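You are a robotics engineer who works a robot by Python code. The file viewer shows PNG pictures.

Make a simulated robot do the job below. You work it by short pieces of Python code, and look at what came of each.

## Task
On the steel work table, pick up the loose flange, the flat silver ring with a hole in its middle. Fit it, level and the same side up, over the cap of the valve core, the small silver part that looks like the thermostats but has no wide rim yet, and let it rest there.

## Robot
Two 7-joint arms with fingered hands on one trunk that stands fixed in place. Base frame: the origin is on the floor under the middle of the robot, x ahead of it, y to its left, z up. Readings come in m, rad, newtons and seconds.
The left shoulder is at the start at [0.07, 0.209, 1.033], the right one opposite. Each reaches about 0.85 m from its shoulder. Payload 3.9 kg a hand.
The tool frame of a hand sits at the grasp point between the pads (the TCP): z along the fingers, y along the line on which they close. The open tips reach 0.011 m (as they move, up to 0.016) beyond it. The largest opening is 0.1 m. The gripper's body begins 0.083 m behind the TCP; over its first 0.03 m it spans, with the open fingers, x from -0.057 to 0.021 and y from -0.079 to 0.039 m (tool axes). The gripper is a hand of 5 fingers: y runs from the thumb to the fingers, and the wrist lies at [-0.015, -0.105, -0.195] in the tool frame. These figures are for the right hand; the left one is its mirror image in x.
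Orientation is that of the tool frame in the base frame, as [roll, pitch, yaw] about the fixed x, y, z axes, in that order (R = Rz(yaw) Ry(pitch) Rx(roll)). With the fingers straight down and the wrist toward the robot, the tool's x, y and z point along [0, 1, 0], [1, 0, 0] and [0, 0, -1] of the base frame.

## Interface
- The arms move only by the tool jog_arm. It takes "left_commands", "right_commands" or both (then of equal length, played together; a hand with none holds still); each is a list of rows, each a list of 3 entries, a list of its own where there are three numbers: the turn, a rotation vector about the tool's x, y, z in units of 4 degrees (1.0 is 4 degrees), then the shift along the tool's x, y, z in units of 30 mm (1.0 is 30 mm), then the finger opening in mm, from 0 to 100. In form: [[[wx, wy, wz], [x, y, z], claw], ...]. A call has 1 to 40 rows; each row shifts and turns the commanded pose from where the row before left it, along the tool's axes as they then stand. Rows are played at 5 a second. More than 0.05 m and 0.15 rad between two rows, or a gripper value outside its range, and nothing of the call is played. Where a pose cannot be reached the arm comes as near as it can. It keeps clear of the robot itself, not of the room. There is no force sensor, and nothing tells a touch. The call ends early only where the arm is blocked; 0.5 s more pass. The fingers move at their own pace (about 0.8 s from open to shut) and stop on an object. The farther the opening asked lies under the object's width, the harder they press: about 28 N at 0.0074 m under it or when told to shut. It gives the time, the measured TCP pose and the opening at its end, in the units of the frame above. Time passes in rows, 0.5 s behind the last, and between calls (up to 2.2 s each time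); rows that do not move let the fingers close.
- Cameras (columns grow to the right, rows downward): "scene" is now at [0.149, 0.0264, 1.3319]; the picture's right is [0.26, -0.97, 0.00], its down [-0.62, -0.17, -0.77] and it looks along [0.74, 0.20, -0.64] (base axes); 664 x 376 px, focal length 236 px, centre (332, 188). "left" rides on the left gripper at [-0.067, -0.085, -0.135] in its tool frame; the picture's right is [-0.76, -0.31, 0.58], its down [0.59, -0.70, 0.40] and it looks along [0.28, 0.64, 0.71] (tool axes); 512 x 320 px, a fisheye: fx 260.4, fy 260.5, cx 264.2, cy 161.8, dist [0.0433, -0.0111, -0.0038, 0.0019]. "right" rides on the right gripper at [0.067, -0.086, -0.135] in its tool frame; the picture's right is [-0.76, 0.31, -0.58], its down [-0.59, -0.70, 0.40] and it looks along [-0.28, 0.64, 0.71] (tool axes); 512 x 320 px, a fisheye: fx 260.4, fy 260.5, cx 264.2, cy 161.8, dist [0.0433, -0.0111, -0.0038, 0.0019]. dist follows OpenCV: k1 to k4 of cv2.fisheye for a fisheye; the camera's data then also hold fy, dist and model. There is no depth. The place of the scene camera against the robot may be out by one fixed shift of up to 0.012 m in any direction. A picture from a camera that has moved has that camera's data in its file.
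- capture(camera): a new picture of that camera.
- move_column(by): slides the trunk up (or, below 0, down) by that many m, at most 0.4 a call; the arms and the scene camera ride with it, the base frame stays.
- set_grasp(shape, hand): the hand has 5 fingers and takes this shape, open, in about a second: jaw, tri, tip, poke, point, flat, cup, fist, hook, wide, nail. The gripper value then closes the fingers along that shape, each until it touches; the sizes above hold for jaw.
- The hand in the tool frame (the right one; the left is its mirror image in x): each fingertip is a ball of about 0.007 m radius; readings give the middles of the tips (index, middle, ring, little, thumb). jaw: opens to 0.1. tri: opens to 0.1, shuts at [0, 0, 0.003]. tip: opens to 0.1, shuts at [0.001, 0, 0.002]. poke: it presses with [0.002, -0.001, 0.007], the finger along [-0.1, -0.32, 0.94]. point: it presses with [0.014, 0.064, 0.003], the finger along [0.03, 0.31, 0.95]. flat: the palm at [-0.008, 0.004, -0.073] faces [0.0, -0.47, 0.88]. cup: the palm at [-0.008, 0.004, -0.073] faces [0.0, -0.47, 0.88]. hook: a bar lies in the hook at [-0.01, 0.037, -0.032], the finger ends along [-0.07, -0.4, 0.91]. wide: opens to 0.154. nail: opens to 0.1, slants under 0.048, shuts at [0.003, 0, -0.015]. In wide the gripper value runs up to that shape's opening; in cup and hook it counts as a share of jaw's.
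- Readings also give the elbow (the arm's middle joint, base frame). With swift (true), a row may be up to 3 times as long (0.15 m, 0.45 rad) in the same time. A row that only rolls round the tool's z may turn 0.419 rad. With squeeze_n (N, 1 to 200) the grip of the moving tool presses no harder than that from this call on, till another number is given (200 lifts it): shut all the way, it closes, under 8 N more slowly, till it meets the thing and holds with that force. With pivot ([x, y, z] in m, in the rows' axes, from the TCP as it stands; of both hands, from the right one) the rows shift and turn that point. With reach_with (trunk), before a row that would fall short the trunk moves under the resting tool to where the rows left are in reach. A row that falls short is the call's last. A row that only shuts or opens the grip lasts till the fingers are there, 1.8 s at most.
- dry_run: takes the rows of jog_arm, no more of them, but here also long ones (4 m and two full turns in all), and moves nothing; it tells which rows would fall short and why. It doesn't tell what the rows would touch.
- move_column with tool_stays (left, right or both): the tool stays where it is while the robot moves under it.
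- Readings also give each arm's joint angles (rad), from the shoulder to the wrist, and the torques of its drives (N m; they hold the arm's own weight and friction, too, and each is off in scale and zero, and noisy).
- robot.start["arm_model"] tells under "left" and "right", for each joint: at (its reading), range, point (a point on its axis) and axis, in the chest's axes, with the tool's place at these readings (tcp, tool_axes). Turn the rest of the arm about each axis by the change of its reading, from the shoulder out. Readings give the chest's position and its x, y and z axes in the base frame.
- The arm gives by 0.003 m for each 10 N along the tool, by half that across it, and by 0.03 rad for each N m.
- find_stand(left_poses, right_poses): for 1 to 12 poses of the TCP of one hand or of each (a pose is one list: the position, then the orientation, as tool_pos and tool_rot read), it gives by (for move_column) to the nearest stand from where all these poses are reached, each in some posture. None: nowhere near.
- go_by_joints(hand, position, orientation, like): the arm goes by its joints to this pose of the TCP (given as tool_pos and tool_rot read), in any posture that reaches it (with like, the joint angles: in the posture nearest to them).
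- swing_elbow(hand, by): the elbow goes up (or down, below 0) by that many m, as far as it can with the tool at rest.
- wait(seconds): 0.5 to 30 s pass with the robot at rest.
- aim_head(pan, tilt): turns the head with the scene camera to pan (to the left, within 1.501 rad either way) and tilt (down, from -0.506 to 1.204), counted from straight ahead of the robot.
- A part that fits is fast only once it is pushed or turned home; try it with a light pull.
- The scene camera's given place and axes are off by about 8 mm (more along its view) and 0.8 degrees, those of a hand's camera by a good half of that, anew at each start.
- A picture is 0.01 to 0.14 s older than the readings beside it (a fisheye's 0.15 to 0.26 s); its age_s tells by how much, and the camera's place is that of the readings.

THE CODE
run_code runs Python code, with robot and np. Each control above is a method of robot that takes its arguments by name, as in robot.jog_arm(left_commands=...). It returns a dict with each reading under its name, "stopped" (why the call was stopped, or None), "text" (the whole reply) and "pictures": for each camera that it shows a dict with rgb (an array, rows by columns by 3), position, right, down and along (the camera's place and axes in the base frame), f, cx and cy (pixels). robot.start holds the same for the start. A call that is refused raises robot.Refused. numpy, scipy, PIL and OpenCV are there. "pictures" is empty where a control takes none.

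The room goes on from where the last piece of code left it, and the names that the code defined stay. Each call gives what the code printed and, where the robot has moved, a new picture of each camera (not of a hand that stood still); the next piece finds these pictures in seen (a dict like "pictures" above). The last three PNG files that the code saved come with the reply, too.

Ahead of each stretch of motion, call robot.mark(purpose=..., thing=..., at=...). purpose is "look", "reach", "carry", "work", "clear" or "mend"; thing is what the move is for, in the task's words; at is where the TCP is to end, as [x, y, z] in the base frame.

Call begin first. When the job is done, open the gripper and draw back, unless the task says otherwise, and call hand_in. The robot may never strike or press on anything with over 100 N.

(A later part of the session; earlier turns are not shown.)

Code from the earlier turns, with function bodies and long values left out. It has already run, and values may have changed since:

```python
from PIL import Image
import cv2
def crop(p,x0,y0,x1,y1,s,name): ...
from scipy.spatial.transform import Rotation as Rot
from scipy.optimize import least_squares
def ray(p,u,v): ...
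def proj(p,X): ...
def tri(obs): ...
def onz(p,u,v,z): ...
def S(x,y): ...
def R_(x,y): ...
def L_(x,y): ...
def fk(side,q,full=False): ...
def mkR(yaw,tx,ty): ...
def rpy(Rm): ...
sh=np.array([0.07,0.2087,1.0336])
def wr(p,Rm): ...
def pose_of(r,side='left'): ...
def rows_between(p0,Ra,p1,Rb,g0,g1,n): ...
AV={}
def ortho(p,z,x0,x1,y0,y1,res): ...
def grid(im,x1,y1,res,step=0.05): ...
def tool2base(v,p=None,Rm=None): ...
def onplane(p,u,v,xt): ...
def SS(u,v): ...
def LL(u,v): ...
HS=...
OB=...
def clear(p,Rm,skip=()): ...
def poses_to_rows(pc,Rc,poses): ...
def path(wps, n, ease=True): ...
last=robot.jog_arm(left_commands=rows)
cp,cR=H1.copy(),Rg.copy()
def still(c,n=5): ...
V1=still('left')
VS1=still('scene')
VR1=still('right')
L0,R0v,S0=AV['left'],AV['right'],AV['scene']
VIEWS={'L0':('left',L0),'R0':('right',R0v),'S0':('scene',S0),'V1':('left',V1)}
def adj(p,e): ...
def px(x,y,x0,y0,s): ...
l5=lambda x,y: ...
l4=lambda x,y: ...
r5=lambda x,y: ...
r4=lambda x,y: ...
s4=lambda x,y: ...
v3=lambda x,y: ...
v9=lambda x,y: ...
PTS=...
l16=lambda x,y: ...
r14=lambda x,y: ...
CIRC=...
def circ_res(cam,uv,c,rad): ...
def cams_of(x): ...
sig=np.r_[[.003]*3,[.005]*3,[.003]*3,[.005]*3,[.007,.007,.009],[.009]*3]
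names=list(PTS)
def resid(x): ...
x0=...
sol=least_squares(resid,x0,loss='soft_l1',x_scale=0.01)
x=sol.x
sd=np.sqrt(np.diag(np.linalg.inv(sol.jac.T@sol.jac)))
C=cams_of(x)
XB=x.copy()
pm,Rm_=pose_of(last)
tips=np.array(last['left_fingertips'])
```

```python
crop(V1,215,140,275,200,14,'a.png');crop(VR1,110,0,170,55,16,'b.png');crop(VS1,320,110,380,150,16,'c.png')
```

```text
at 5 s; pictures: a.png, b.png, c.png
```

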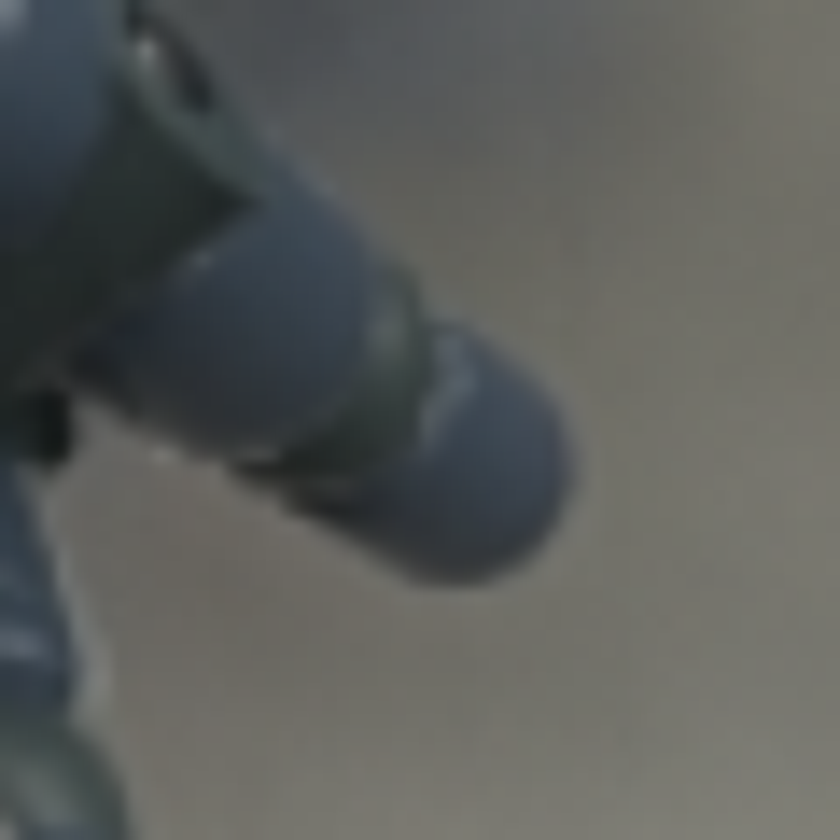

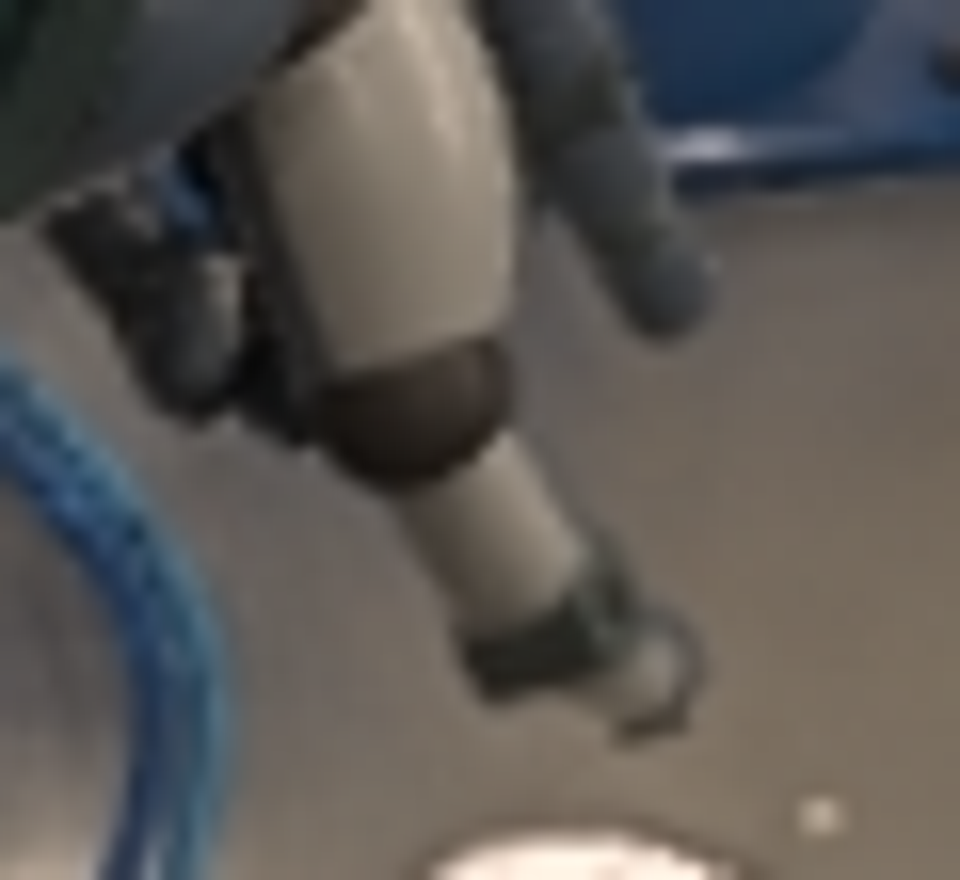

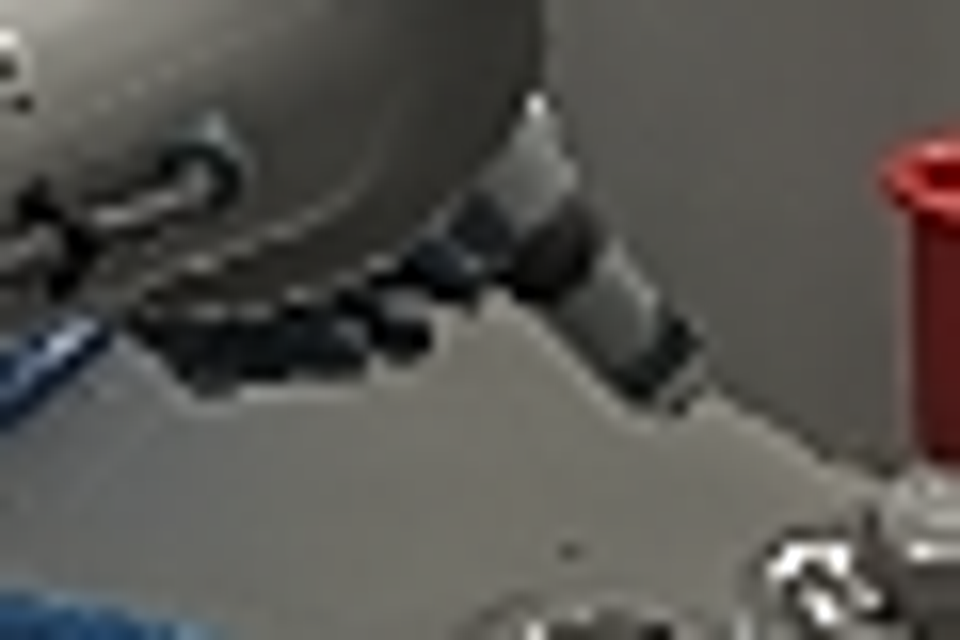

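```python
del PTS['ts']
pm1,Rm1=pose_of(last);tips1=tool2base(np.array(last['left_fingertips']),pm1,Rm1)
KNOWN=[('V1',px(452,462,215,140,14),tips1[0],1.2),('V1',px(563,562,220,200,9),tips1[4],2.0),('R0',px(663,285,110,0,16),tips1[0],0.7),('R0',px(648,672,110,0,16),tips1[4],1.0)]
CIRC={'outtop':[v9(*a) for a in [(205,440),(240,375),(300,315),(380,278),(470,265),(560,272),(650,305),(730,370),(790,460)]]+[l16(*a) for a in [(520,210),(170,365),(250,503),(350,505),(450,468),(535,405)]]+[r14(*a) for a in [(283,280),(300,215),(360,182)]],
'outbot':[v9(*a) for a in [(780,720),(720,780),(640,825),(560,843),(480,843)]]+[l16(*a) for a in [(175,490),(250,528),(350,528),(450,497),(540,430)]],
'hubtop':CIRC['hubtop'],'hole':CIRC['hole'],'hubbase':CIRC['hubbase']}
SAME=[('scrA','scrB'),('bl1','bl2'),('bl1','bl3'),('bs1','bs2'),('cls','cls3'),('h1','h2')]
def solve(verbose=True):
    global XB,C,names,PX
    names=list(PTS);NF=10
    def resid(x):
        C=cams_of(x);res=list(x[:18]/sig)
        cx,cy,z0,z1,z2,z3,r1,r2,r3,r4_=x[18:28]
        for n,(z,rad) in {'outtop':(z1,r1),'outbot':(z0,r1),'hubtop':(z2,r2),'hole':(z2,r3),'hubbase':(z3,r4_)}.items():
            for k,u,v in CIRC[n]:res.append(circ_res(C[k],(u,v),np.array([cx,cy,z]),rad)/0.6)
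        X={n:x[28+3*i:31+3*i] for i,n in enumerate(names)}
        for n in names:
            for k,u,v in PTS[n]:res+=list((proj(C[k],X[n])[0]-[u,v])/0.5)
        for k,uv,Y,s in KNOWN:res+=list((proj(C[k],Y)[0]-uv)/s)
        for a,b in SAME:res.append((X[a][2]-X[b][2])/0.0005)
        res.append((X['scrA'][2]-z0-0.0005)/0.001)
        return np.array(res)
    x0=np.r_[XB[:18],0.866,0.131,0.902,0.906,0.912,0.906,0.035,0.023,0.017,0.025,np.concatenate([tri([(VIEWS[k][1],u,v) for k,u,v in PTS[n]])[0] for n in names])]
    sol=least_squares(resid,x0,loss='soft_l1',x_scale=0.01);x=sol.x
    sd=np.sqrt(np.diag(np.linalg.inv(sol.jac.T@sol.jac)))
    print('cost',sol.cost,len(sol.fun));print(x[:18].reshape(3,6));print(sd[:18].reshape(3,6));print('flange cx,cy,z0,zrim,ztop,zbase,R,rtop,rhole,rbase\n',x[18:28],'\n',sd[18:28])
    C=cams_of(x);XB=x.copy();PX={n:x[28+3*i:31+3*i] for i,n in enumerate(names)}
    if verbose:
        for n in names:print(n,PX[n],[(k,np.round(proj(C[k],PX[n])[0]-[u,v],1)) for k,u,v in PTS[n]])
        print([np.round(proj(C[k],Y)[0]-uv,1) for k,uv,Y,s in KNOWN])
solve()
def overlay(cam,box,s,circs,name,pts=()):
    x0,y0,x1,y1=box
    im=np.array(Image.fromarray(cam['rgb'][y0:y1,x0:x1]).resize(((x1-x0)*s,(y1-y0)*s),Image.BICUBIC))
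    a=np.linspace(0,2*np.pi,60,endpoint=False)
    for c,rad,col,*Rm in circs:
        X=np.c_[rad*np.cos(a),rad*np.sin(a),0*a]
        if Rm:X=X@Rm[0].T
        uv=(proj(cam,X+c)+.5-[x0,y0])*s
        for u,v in uv:cv2.circle(im,(int(round(u)),int(round(v))),2,col,-1)
    for X,col in pts:
        u,v=(proj(cam,X)[0]+.5-[x0,y0])*s;cv2.drawMarker(im,(int(u),int(v)),col,0,14,2)
    Image.fromarray(im).save(name)
def flange_circs():
    cx,cy,z0,z1,z2,z3,r1,r2,r3,r4_=XB[18:28]
    return [(np.array([cx,cy,z]),r_,col) for z,r_,col in [(z0,r1,(255,0,0)),(z1,r1,(255,160,0)),(z2,r2,(0,200,0)),(z2,r3,(0,0,255)),(z3,r4_,(255,0,255))]]
overlay(C['V1'],(230,215,320,305),11,flange_circs(),'a.png');overlay(C['L0'],(362,20,405,55),22,flange_circs(),'b.png')
```

```text
cost 51.16727475990021 207
[[ 0.0006 -0.0008 -0.0016 -0.0006  0.01    0.007 ]
 [-0.0018 -0.0005  0.0046 -0.0138 -0.0049  0.0053]
 [-0.0003 -0.0061  0.0139  0.0014 -0.0023 -0.003 ]]
[[0.001  0.001  0.0024 0.0026 0.0032 0.003 ]
 [0.0024 0.0021 0.003  0.004  0.0041 0.0039]
 [0.0037 0.0038 0.0063 0.0055 0.0059 0.0069]]
flange cx,cy,z0,zrim,ztop,zbase,R,rtop,rhole,rbase
 [0.8614 0.1298 0.9035 0.9076 0.9114 0.9074 0.0338 0.0235 0.0166 0.0263] 
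 [0.0017 0.001  0.0027 0.0026 0.0026 0.0026 0.0003 0.0003 0.0003 0.0003]
scrA [0.9144 0.1442 0.9035] [('V1', array([-0.2,  0.2])), ('L0', array([-0.1, -0.3])), ('R0', array([ 0.7, -0.1]))]
scrB [0.7862 0.2318 0.9034] [('V1', array([-0.2,  0.1])), ('R0', array([ 0.8, -0.1]))]
bl1 [1.0485 0.2736 0.9191] [('V1', array([0.1, 0.2])), ('L0', array([-0.2, -0.2])), ('R0', array([-0. ,  0.1])), ('S0', array([-0.6, -0. ]))]
bl2 [0.9066 0.3017 0.9191] [('L0', array([-0.2,  0.3])), ('R0', array([0. , 0.1])), ('S0', array([0.8, 0.1]))]
bl3 [0.9382 0.4543 0.919 ] [('V1', array([-0.2, -0.2])), ('L0', array([ 0.1, -0.2]))]
wdot [ 1.6238 -0.1684  1.0299] [('V1', array([-0. ,  0.1])), ('R0', array([ 0. , -0.1]))]
wcor [ 1.6688 -0.157   1.0518] [('V1', array([-0. , -0.5])), ('R0', array([-0.2,  1.9]))]
tray [ 1.0112 -0.0161  0.8342] [('V1', array([-0.,  0.])), ('R0', array([ 0., -0.]))]
bs1 [0.5253 0.1019 0.9401] [('S0', array([ 0.1, -0.4])), ('R0', array([-0.1,  0.1])), ('L0', array([0. , 0.1]))]
bs2 [0.5257 0.0781 0.9401] [('S0', array([-0. ,  0.3])), ('R0', array([ 0.1, -0. ])), ('L0', array([-0., -0.]))]
cls [0.6262 0.1611 0.9833] [('R0', array([0., 0.])), ('L0', array([0., 0.]))]
cls3 [0.6216 0.2777 0.9833] [('R0', array([-0.,  0.])), ('L0', array([-0., -0.]))]
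pin [0.6197 0.0368 0.973 ] [('S0', array([ 0. , -0.1])), ('R0', array([-0. ,  0.1])), ('L0', array([-0.1, -0. ]))]
blk [0.691  0.0382 0.9842] [('S0', array([-0.1,  0.1])), ('R0', array([-0.1,  0.2])), ('L0', array([-0.1, -0.2]))]
h1 [ 0.6543 -0.0134  0.9354] [('R0', array([ 0.1, -0.2])), ('L0', array([0.2, 0.2]))]
h2 [ 0.6714 -0.0127  0.9353] [('R0', array([ 0. , -0.1])), ('L0', array([0.1, 0. ]))]
[array([-0.5, -0.4]), array([-1.1, -0.8]), array([-0.2,  0.7]), array([-0.5, -0. ])]
at 5 s; pictures: a.png, b.png
```

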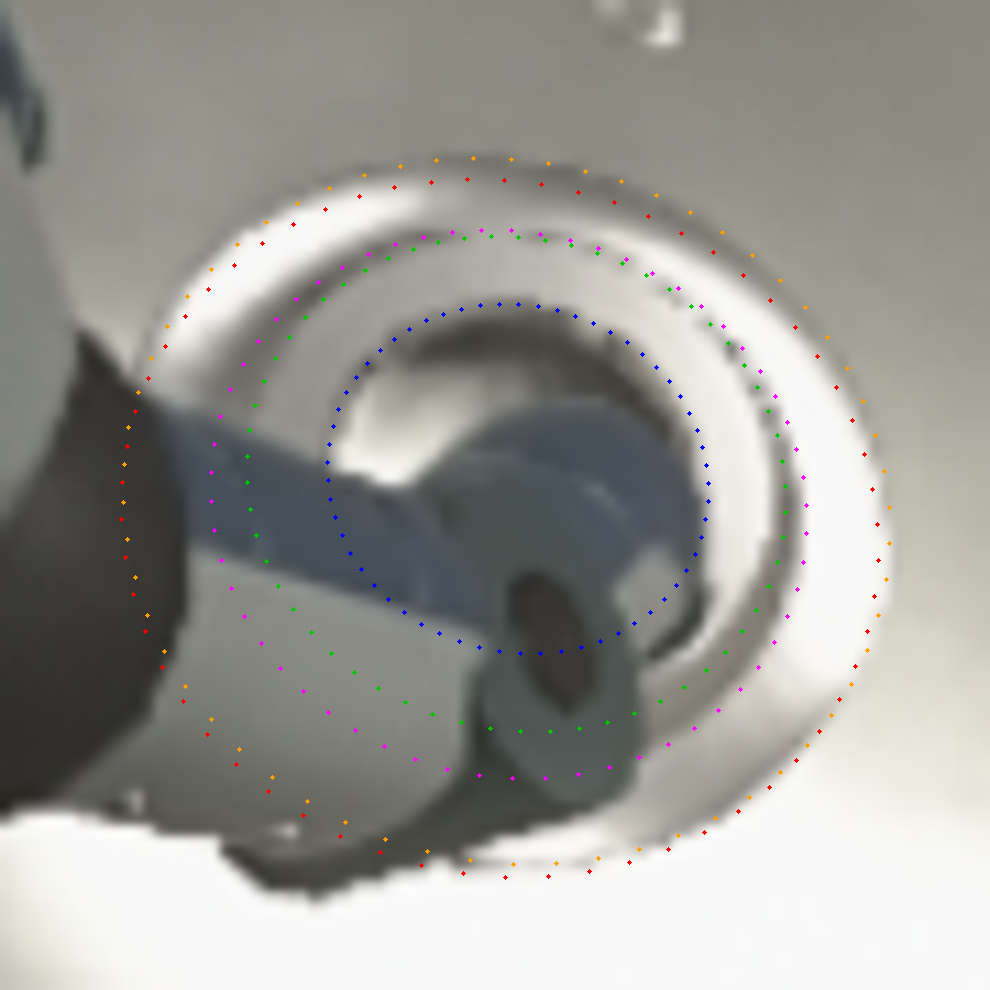

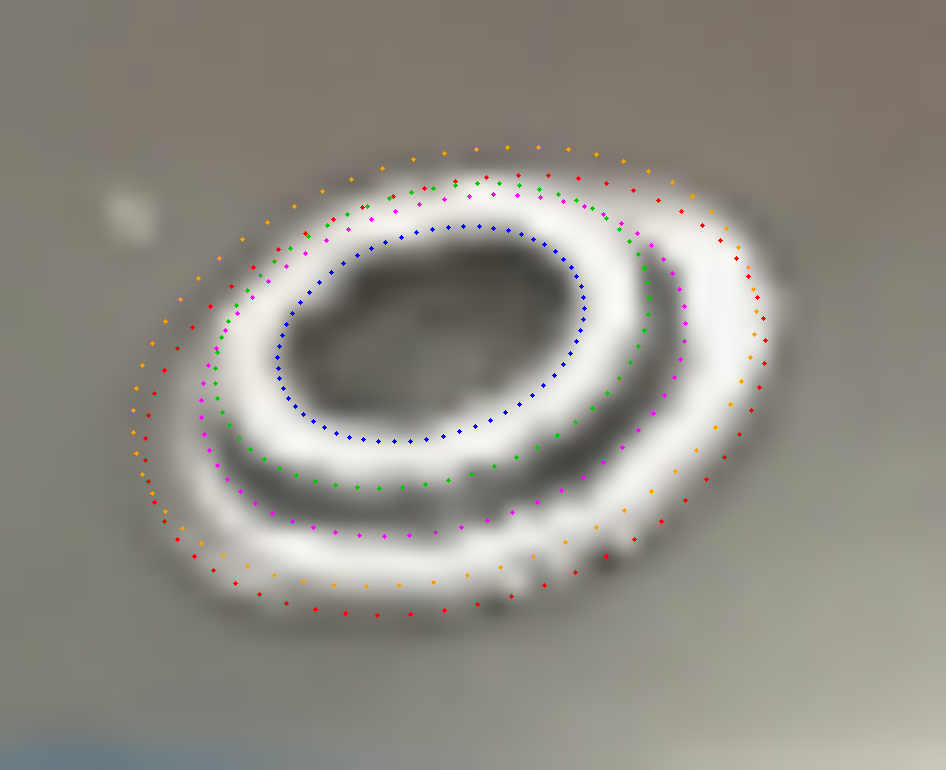

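```python
def T(*obs):
    X,e=tri([(C[k],u,v) for k,u,v in obs]);return X,e
print('standcap',T(s4(876,168),r4(582,280),l4(825,22)))
print('midcap',T(s4(572,176),r4(209,60),l4(517,320)))
print('corecap',T(s4(625,391),r4(10,405),l4(890,560)))
print('lever tail',T(s4(660,230),r4(281,186),l5(920,365)))
print('lever front',T(r4(160,325),l5(1148,480)))
OB.update({'stand':(0.758,0.057,0.036,1.0),'standcap':(0.758,0.057,0.016,1.014),'black':(0.691,0.038,0.03,0.986),'mid':(0.681,0.252,0.036,1.004),'midcap':(0.681,0.252,0.016,1.018),
'cl1':(0.622,0.159,0.014,0.985),'cl2':(0.645,0.171,0.013,0.985),'cl3':(0.668,0.183,0.01,0.985),'cl4':(0.686,0.192,0.01,0.985)})
def draw_spheres(cam,box,s,sph,name):
    x0,y0,x1,y1=box
    im=np.array(Image.fromarray(cam['rgb'][y0:y1,x0:x1]).resize(((x1-x0)*s,(y1-y0)*s),Image.BICUBIC))
    for c,rad in sph:
        d=c-cam['position'];D=np.linalg.norm(d);d/=D;a=np.cross(d,[0,0,1.]);a/=np.linalg.norm(a);b=np.cross(d,a)
        t=np.linspace(0,2*np.pi,40);uv=(proj(cam,c+rad*(np.outer(np.cos(t),a)+np.outer(np.sin(t),b)))+.5-[x0,y0])*s
        cv2.polylines(im,[uv.astype(np.int32)],True,(255,255,0),1)
    Image.fromarray(im).save(name)
q=last['left_joint angles'];_,_,pts=fk('left',q,True);pts=pts+np.array(last['chest position']);print(pts)
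sph=[(pm1+Rm1@h[:3],h[3]) for h in HS]+[(pts[5]+(pts[4]-pts[5])*t,0.04) for t in [.25,.5,.75,1]]
draw_spheres(adj(VS1,XB[12:18]),(200,60,420,240),5,sph,'a.png');draw_spheres(adj(VR1,XB[6:12]),(0,0,200,100),6,sph,'b.png')
```

```text
standcap (array([0.7562, 0.0579, 1.0114]), [array([0.2, 0.2]), array([-0.1, -0.4]), array([-0.1,  0. ])])
midcap (array([0.6836, 0.2518, 1.0145]), [array([0.4, 0.6]), array([-0.1, -0.9]), array([-0.2, -0.2])])
corecap (array([0.5474, 0.1728, 0.9603]), [array([0.2, 0. ]), array([-0.1, -0.2]), array([-0.1,  0.2])])
lever tail (array([0.6938, 0.1942, 0.9777]), [array([ 0.4, -0.1]), array([-0.1, -0.2]), array([-0.2,  0.4])])
lever front (array([0.6132, 0.1553, 0.9759]), [array([-0.2,  0.3]), array([-0.3, -0.3])])
[[0.0695 0.1393 1.0333]
 [0.0695 0.2085 1.0333]
 [0.1479 0.2325 1.0608]
 [0.3422 0.2632 1.1142]
 [0.452  0.2473 1.1273]
 [0.6647 0.1623 1.125 ]
 [0.7095 0.1681 1.0936]]
at 5 s; pictures: a.png, b.png
```

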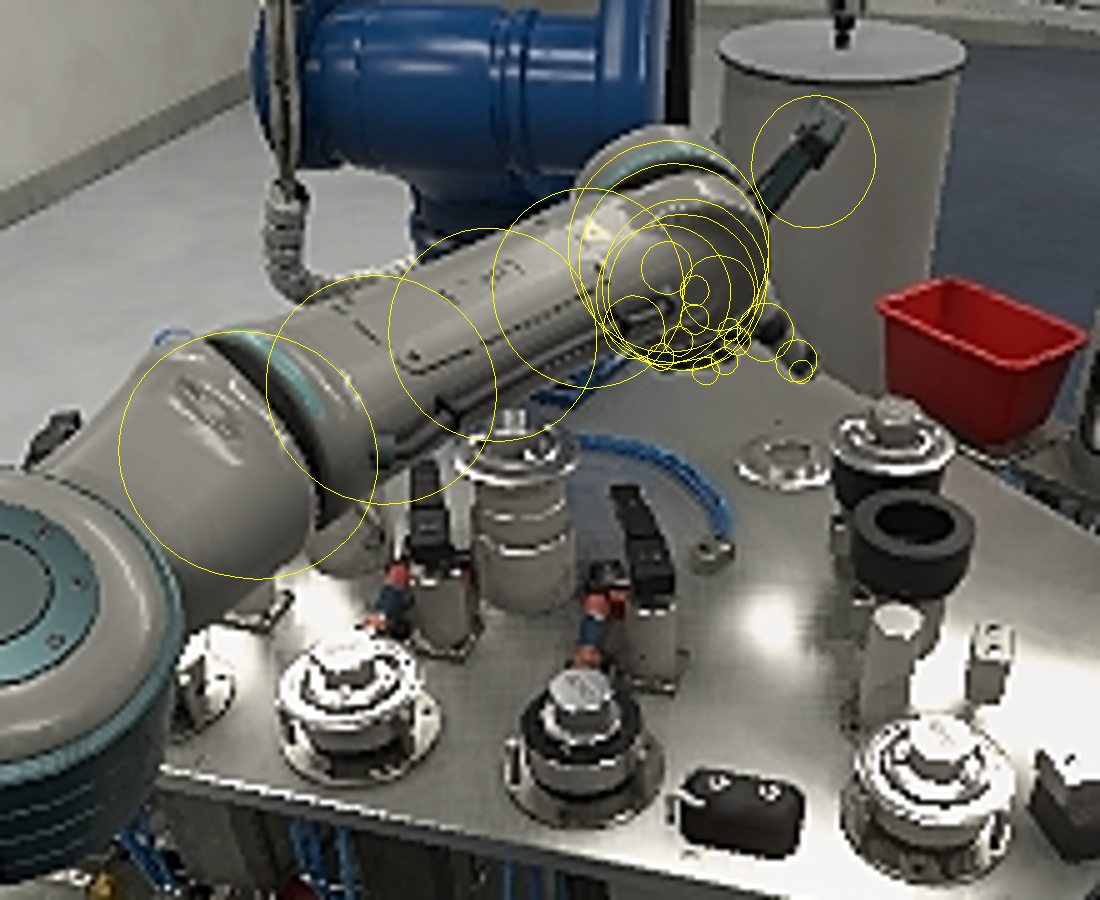

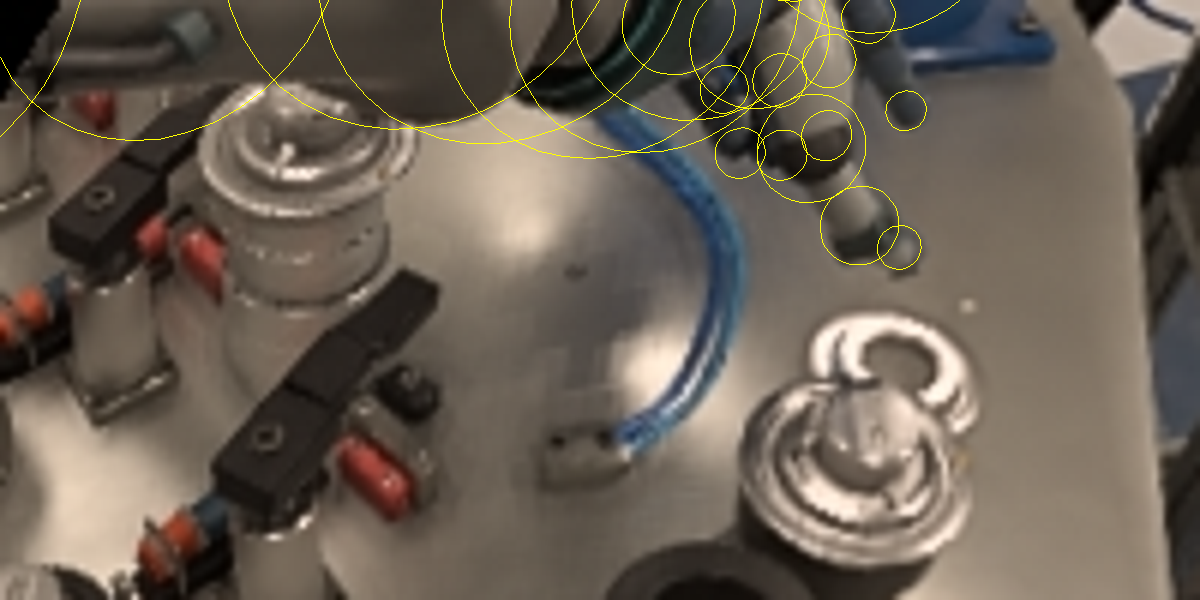

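```python
G=np.array([0.8614,0.130,0.913])
for b in [-38,-39,-40,-41,-42]:
    Rm=mkR(48,0,b);print(b,np.linalg.norm(wr(G,Rm)-sh).round(4),clear(G,Rm))
Rg=mkR(48,0,-41)
H2=np.array([0.859,0.131,0.944])
def go(wps,n,ease=True,dry=False,**kw):
    global cp,cR,cg,last
    pl_=path([(cp,cR,cg)]+wps,n,ease);rows=poses_to_rows(cp,cR,pl_)
    if dry:
        print(min(clear(p,Rm)[0] for p,Rm,g in pl_));print(robot.dry_run(left_commands=rows)['text']);return
    last=robot.jog_arm(left_commands=rows,**kw);cp,cR,cg=np.array(wps[-1][0]).copy(),wps[-1][1].copy(),wps[-1][2];report()
def report():
    pm,Rm_=pose_of(last)
    print('stopped',last['stopped'],'t',last['time'],'pos',pm,'err',pm-cp,Rot.from_matrix(cR.T@Rm_).as_rotvec(),'gap',last['left_finger_gap'])
    print('tips',last['left_fingertips']);print('tips base',tool2base(np.array(last['left_fingertips'])[[0,4]],pm,Rm_))
    print('q',last['left_joint angles'],'tau',last['left_joint torques'],'elbow',last['left_elbow'],'chest',last['chest position'])
cg=60
go([(H2,Rg,60),(G,Rg,60)],5,dry=True)
go([(H2,Rg,60)],4)
V2=still('left');VS2=still('scene');VR2=still('right');r2=last
overlay(adj(V2,XB[:6]),(200,165,330,295),8,flange_circs(),'a.png');crop(V2,200,165,330,295,8,'b.png');crop(VR2,0,0,200,130,6,'c.png')
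```

```text
-38 0.6273 [(np.float64(0.015), 'stand', 16), (np.float64(0.022), 'standcap', 19), (np.float64(0.026), 'cl4', 17)]
-39 0.6252 [(np.float64(0.016), 'stand', 16), (np.float64(0.021), 'standcap', 19), (np.float64(0.023), 'cl4', 17)]
-40 0.6232 [(np.float64(0.017), 'stand', 16), (np.float64(0.02), 'cl4', 17), (np.float64(0.021), 'standcap', 19)]
-41 0.6211 [(np.float64(0.017), 'cl4', 17), (np.float64(0.018), 'stand', 16), (np.float64(0.021), 'cl3', 17)]
-42 0.6192 [(np.float64(0.014), 'cl4', 17), (np.float64(0.018), 'cl3', 17), (np.float64(0.019), 'stand', 16)]
(np.float64(0.017), 'cl4', 17)
every row is in reach
left fingertips at the last pose, as now bent (base frame): [[0.889, 0.157, 0.911], [0.834, 0.14, 0.932], [0.817, 0.149, 0.929], [0.809, 0.157, 0.929], [0.838, 0.102, 0.911]]
stopped None t 5.9 pos [0.8592 0.132  0.9459] err [0.0002 0.001  0.0019] [-0.0045  0.0016 -0.0011] gap 0.0627
tips [[-0.0001, 0.0367, 0.0037], [0.0085, -0.0115, -0.0329], [0.0243, -0.0172, -0.0412], [0.0333, -0.0161, -0.0488], [-0.0003, -0.0382, 0.0029]]
tips base [[0.8855 0.1577 0.9433]
 [0.8353 0.1021 0.9438]]
q [1.773, 0.138, 1.1, 0.499, -1.384, -0.857, 1.862] tau [21.91, 0.5, 2.79, -3.62, -0.51, 0.5, 0.03] elbow [0.3545, 0.2234, 1.0762] chest [-0.0005, -0.0004, 1.0333]
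at 6 s; pictures: scene, left, a.png, b.png, c.png
```

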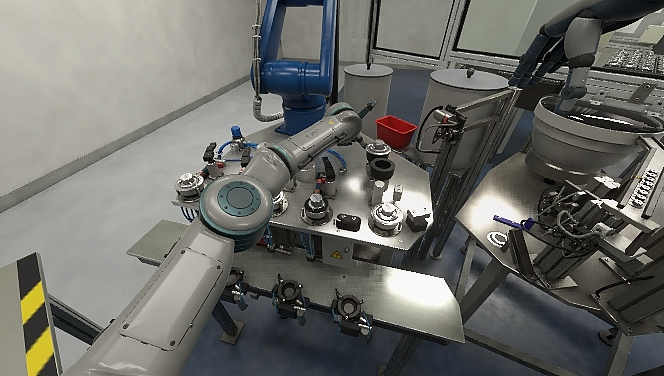

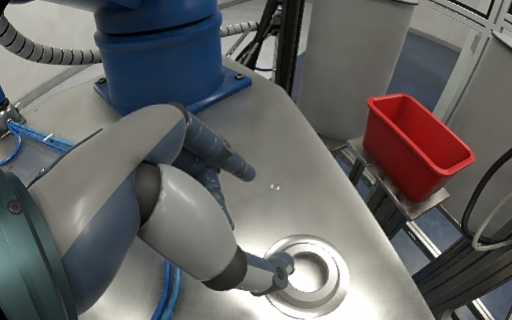

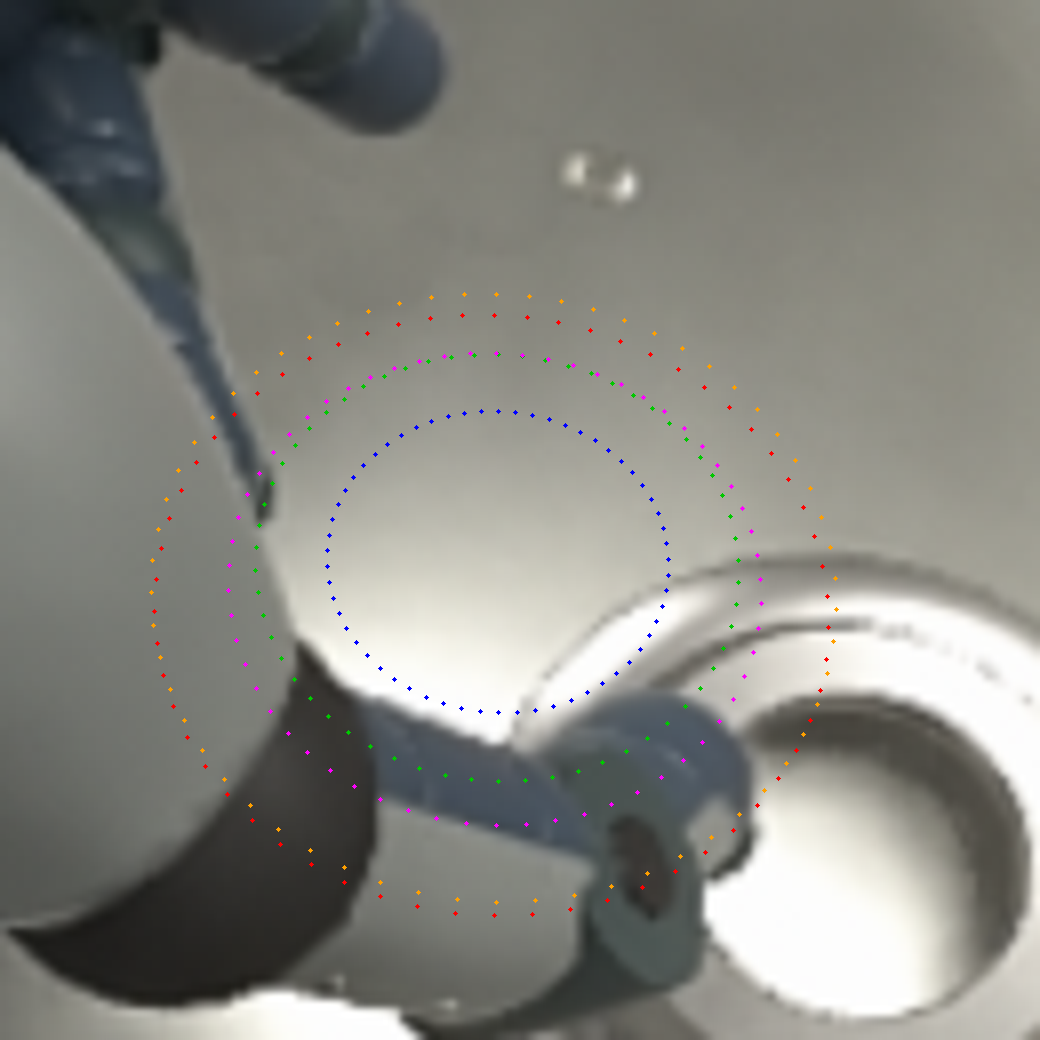

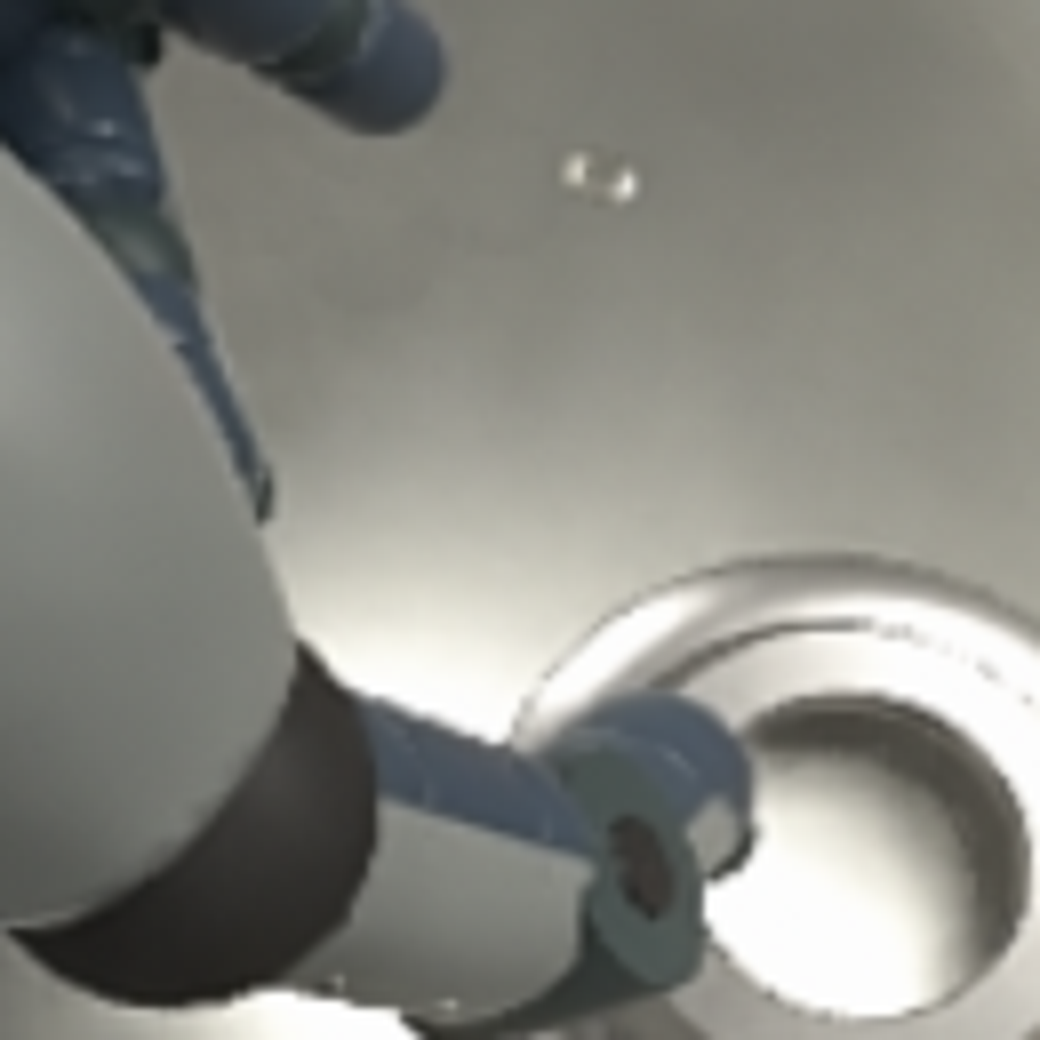

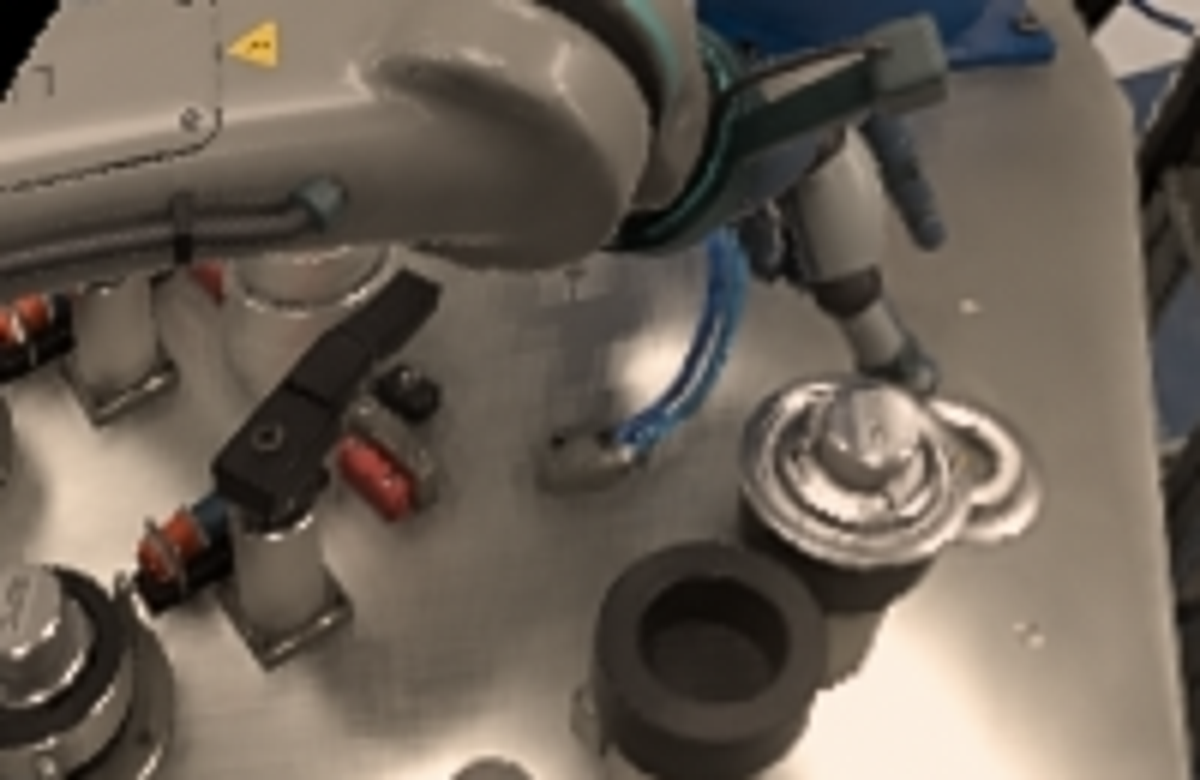

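```python
V2b=still('left');print('change',np.abs(V2b['rgb'].astype(int)-V2['rgb']).max(), V2b['position'],V2['position'])
crop(V2b,250,220,360,320,10,'a.png')
d=np.abs(VR2['rgb'].astype(int)-VR1['rgb']).sum(2).clip(0,255).astype(np.uint8)
Image.fromarray(d[:260,:300]).resize((1200,1040)).save('b.png')
crop(V2b,0,0,512,320,3,'c.png')
c2=adj(V2b,XB[:6]);print((proj(c2,PX['scrA'])+.5-[200,165])*8, onz(c2,*px(862,855,200,165,8),0.9114))
```

```text
change 5 [0.7741 0.0915 1.0906] [0.7741 0.0915 1.0906]
[[615.2849 180.5778]] [0.8513 0.0858 0.9114]
at 6 s; pictures: a.png, b.png, c.png
```

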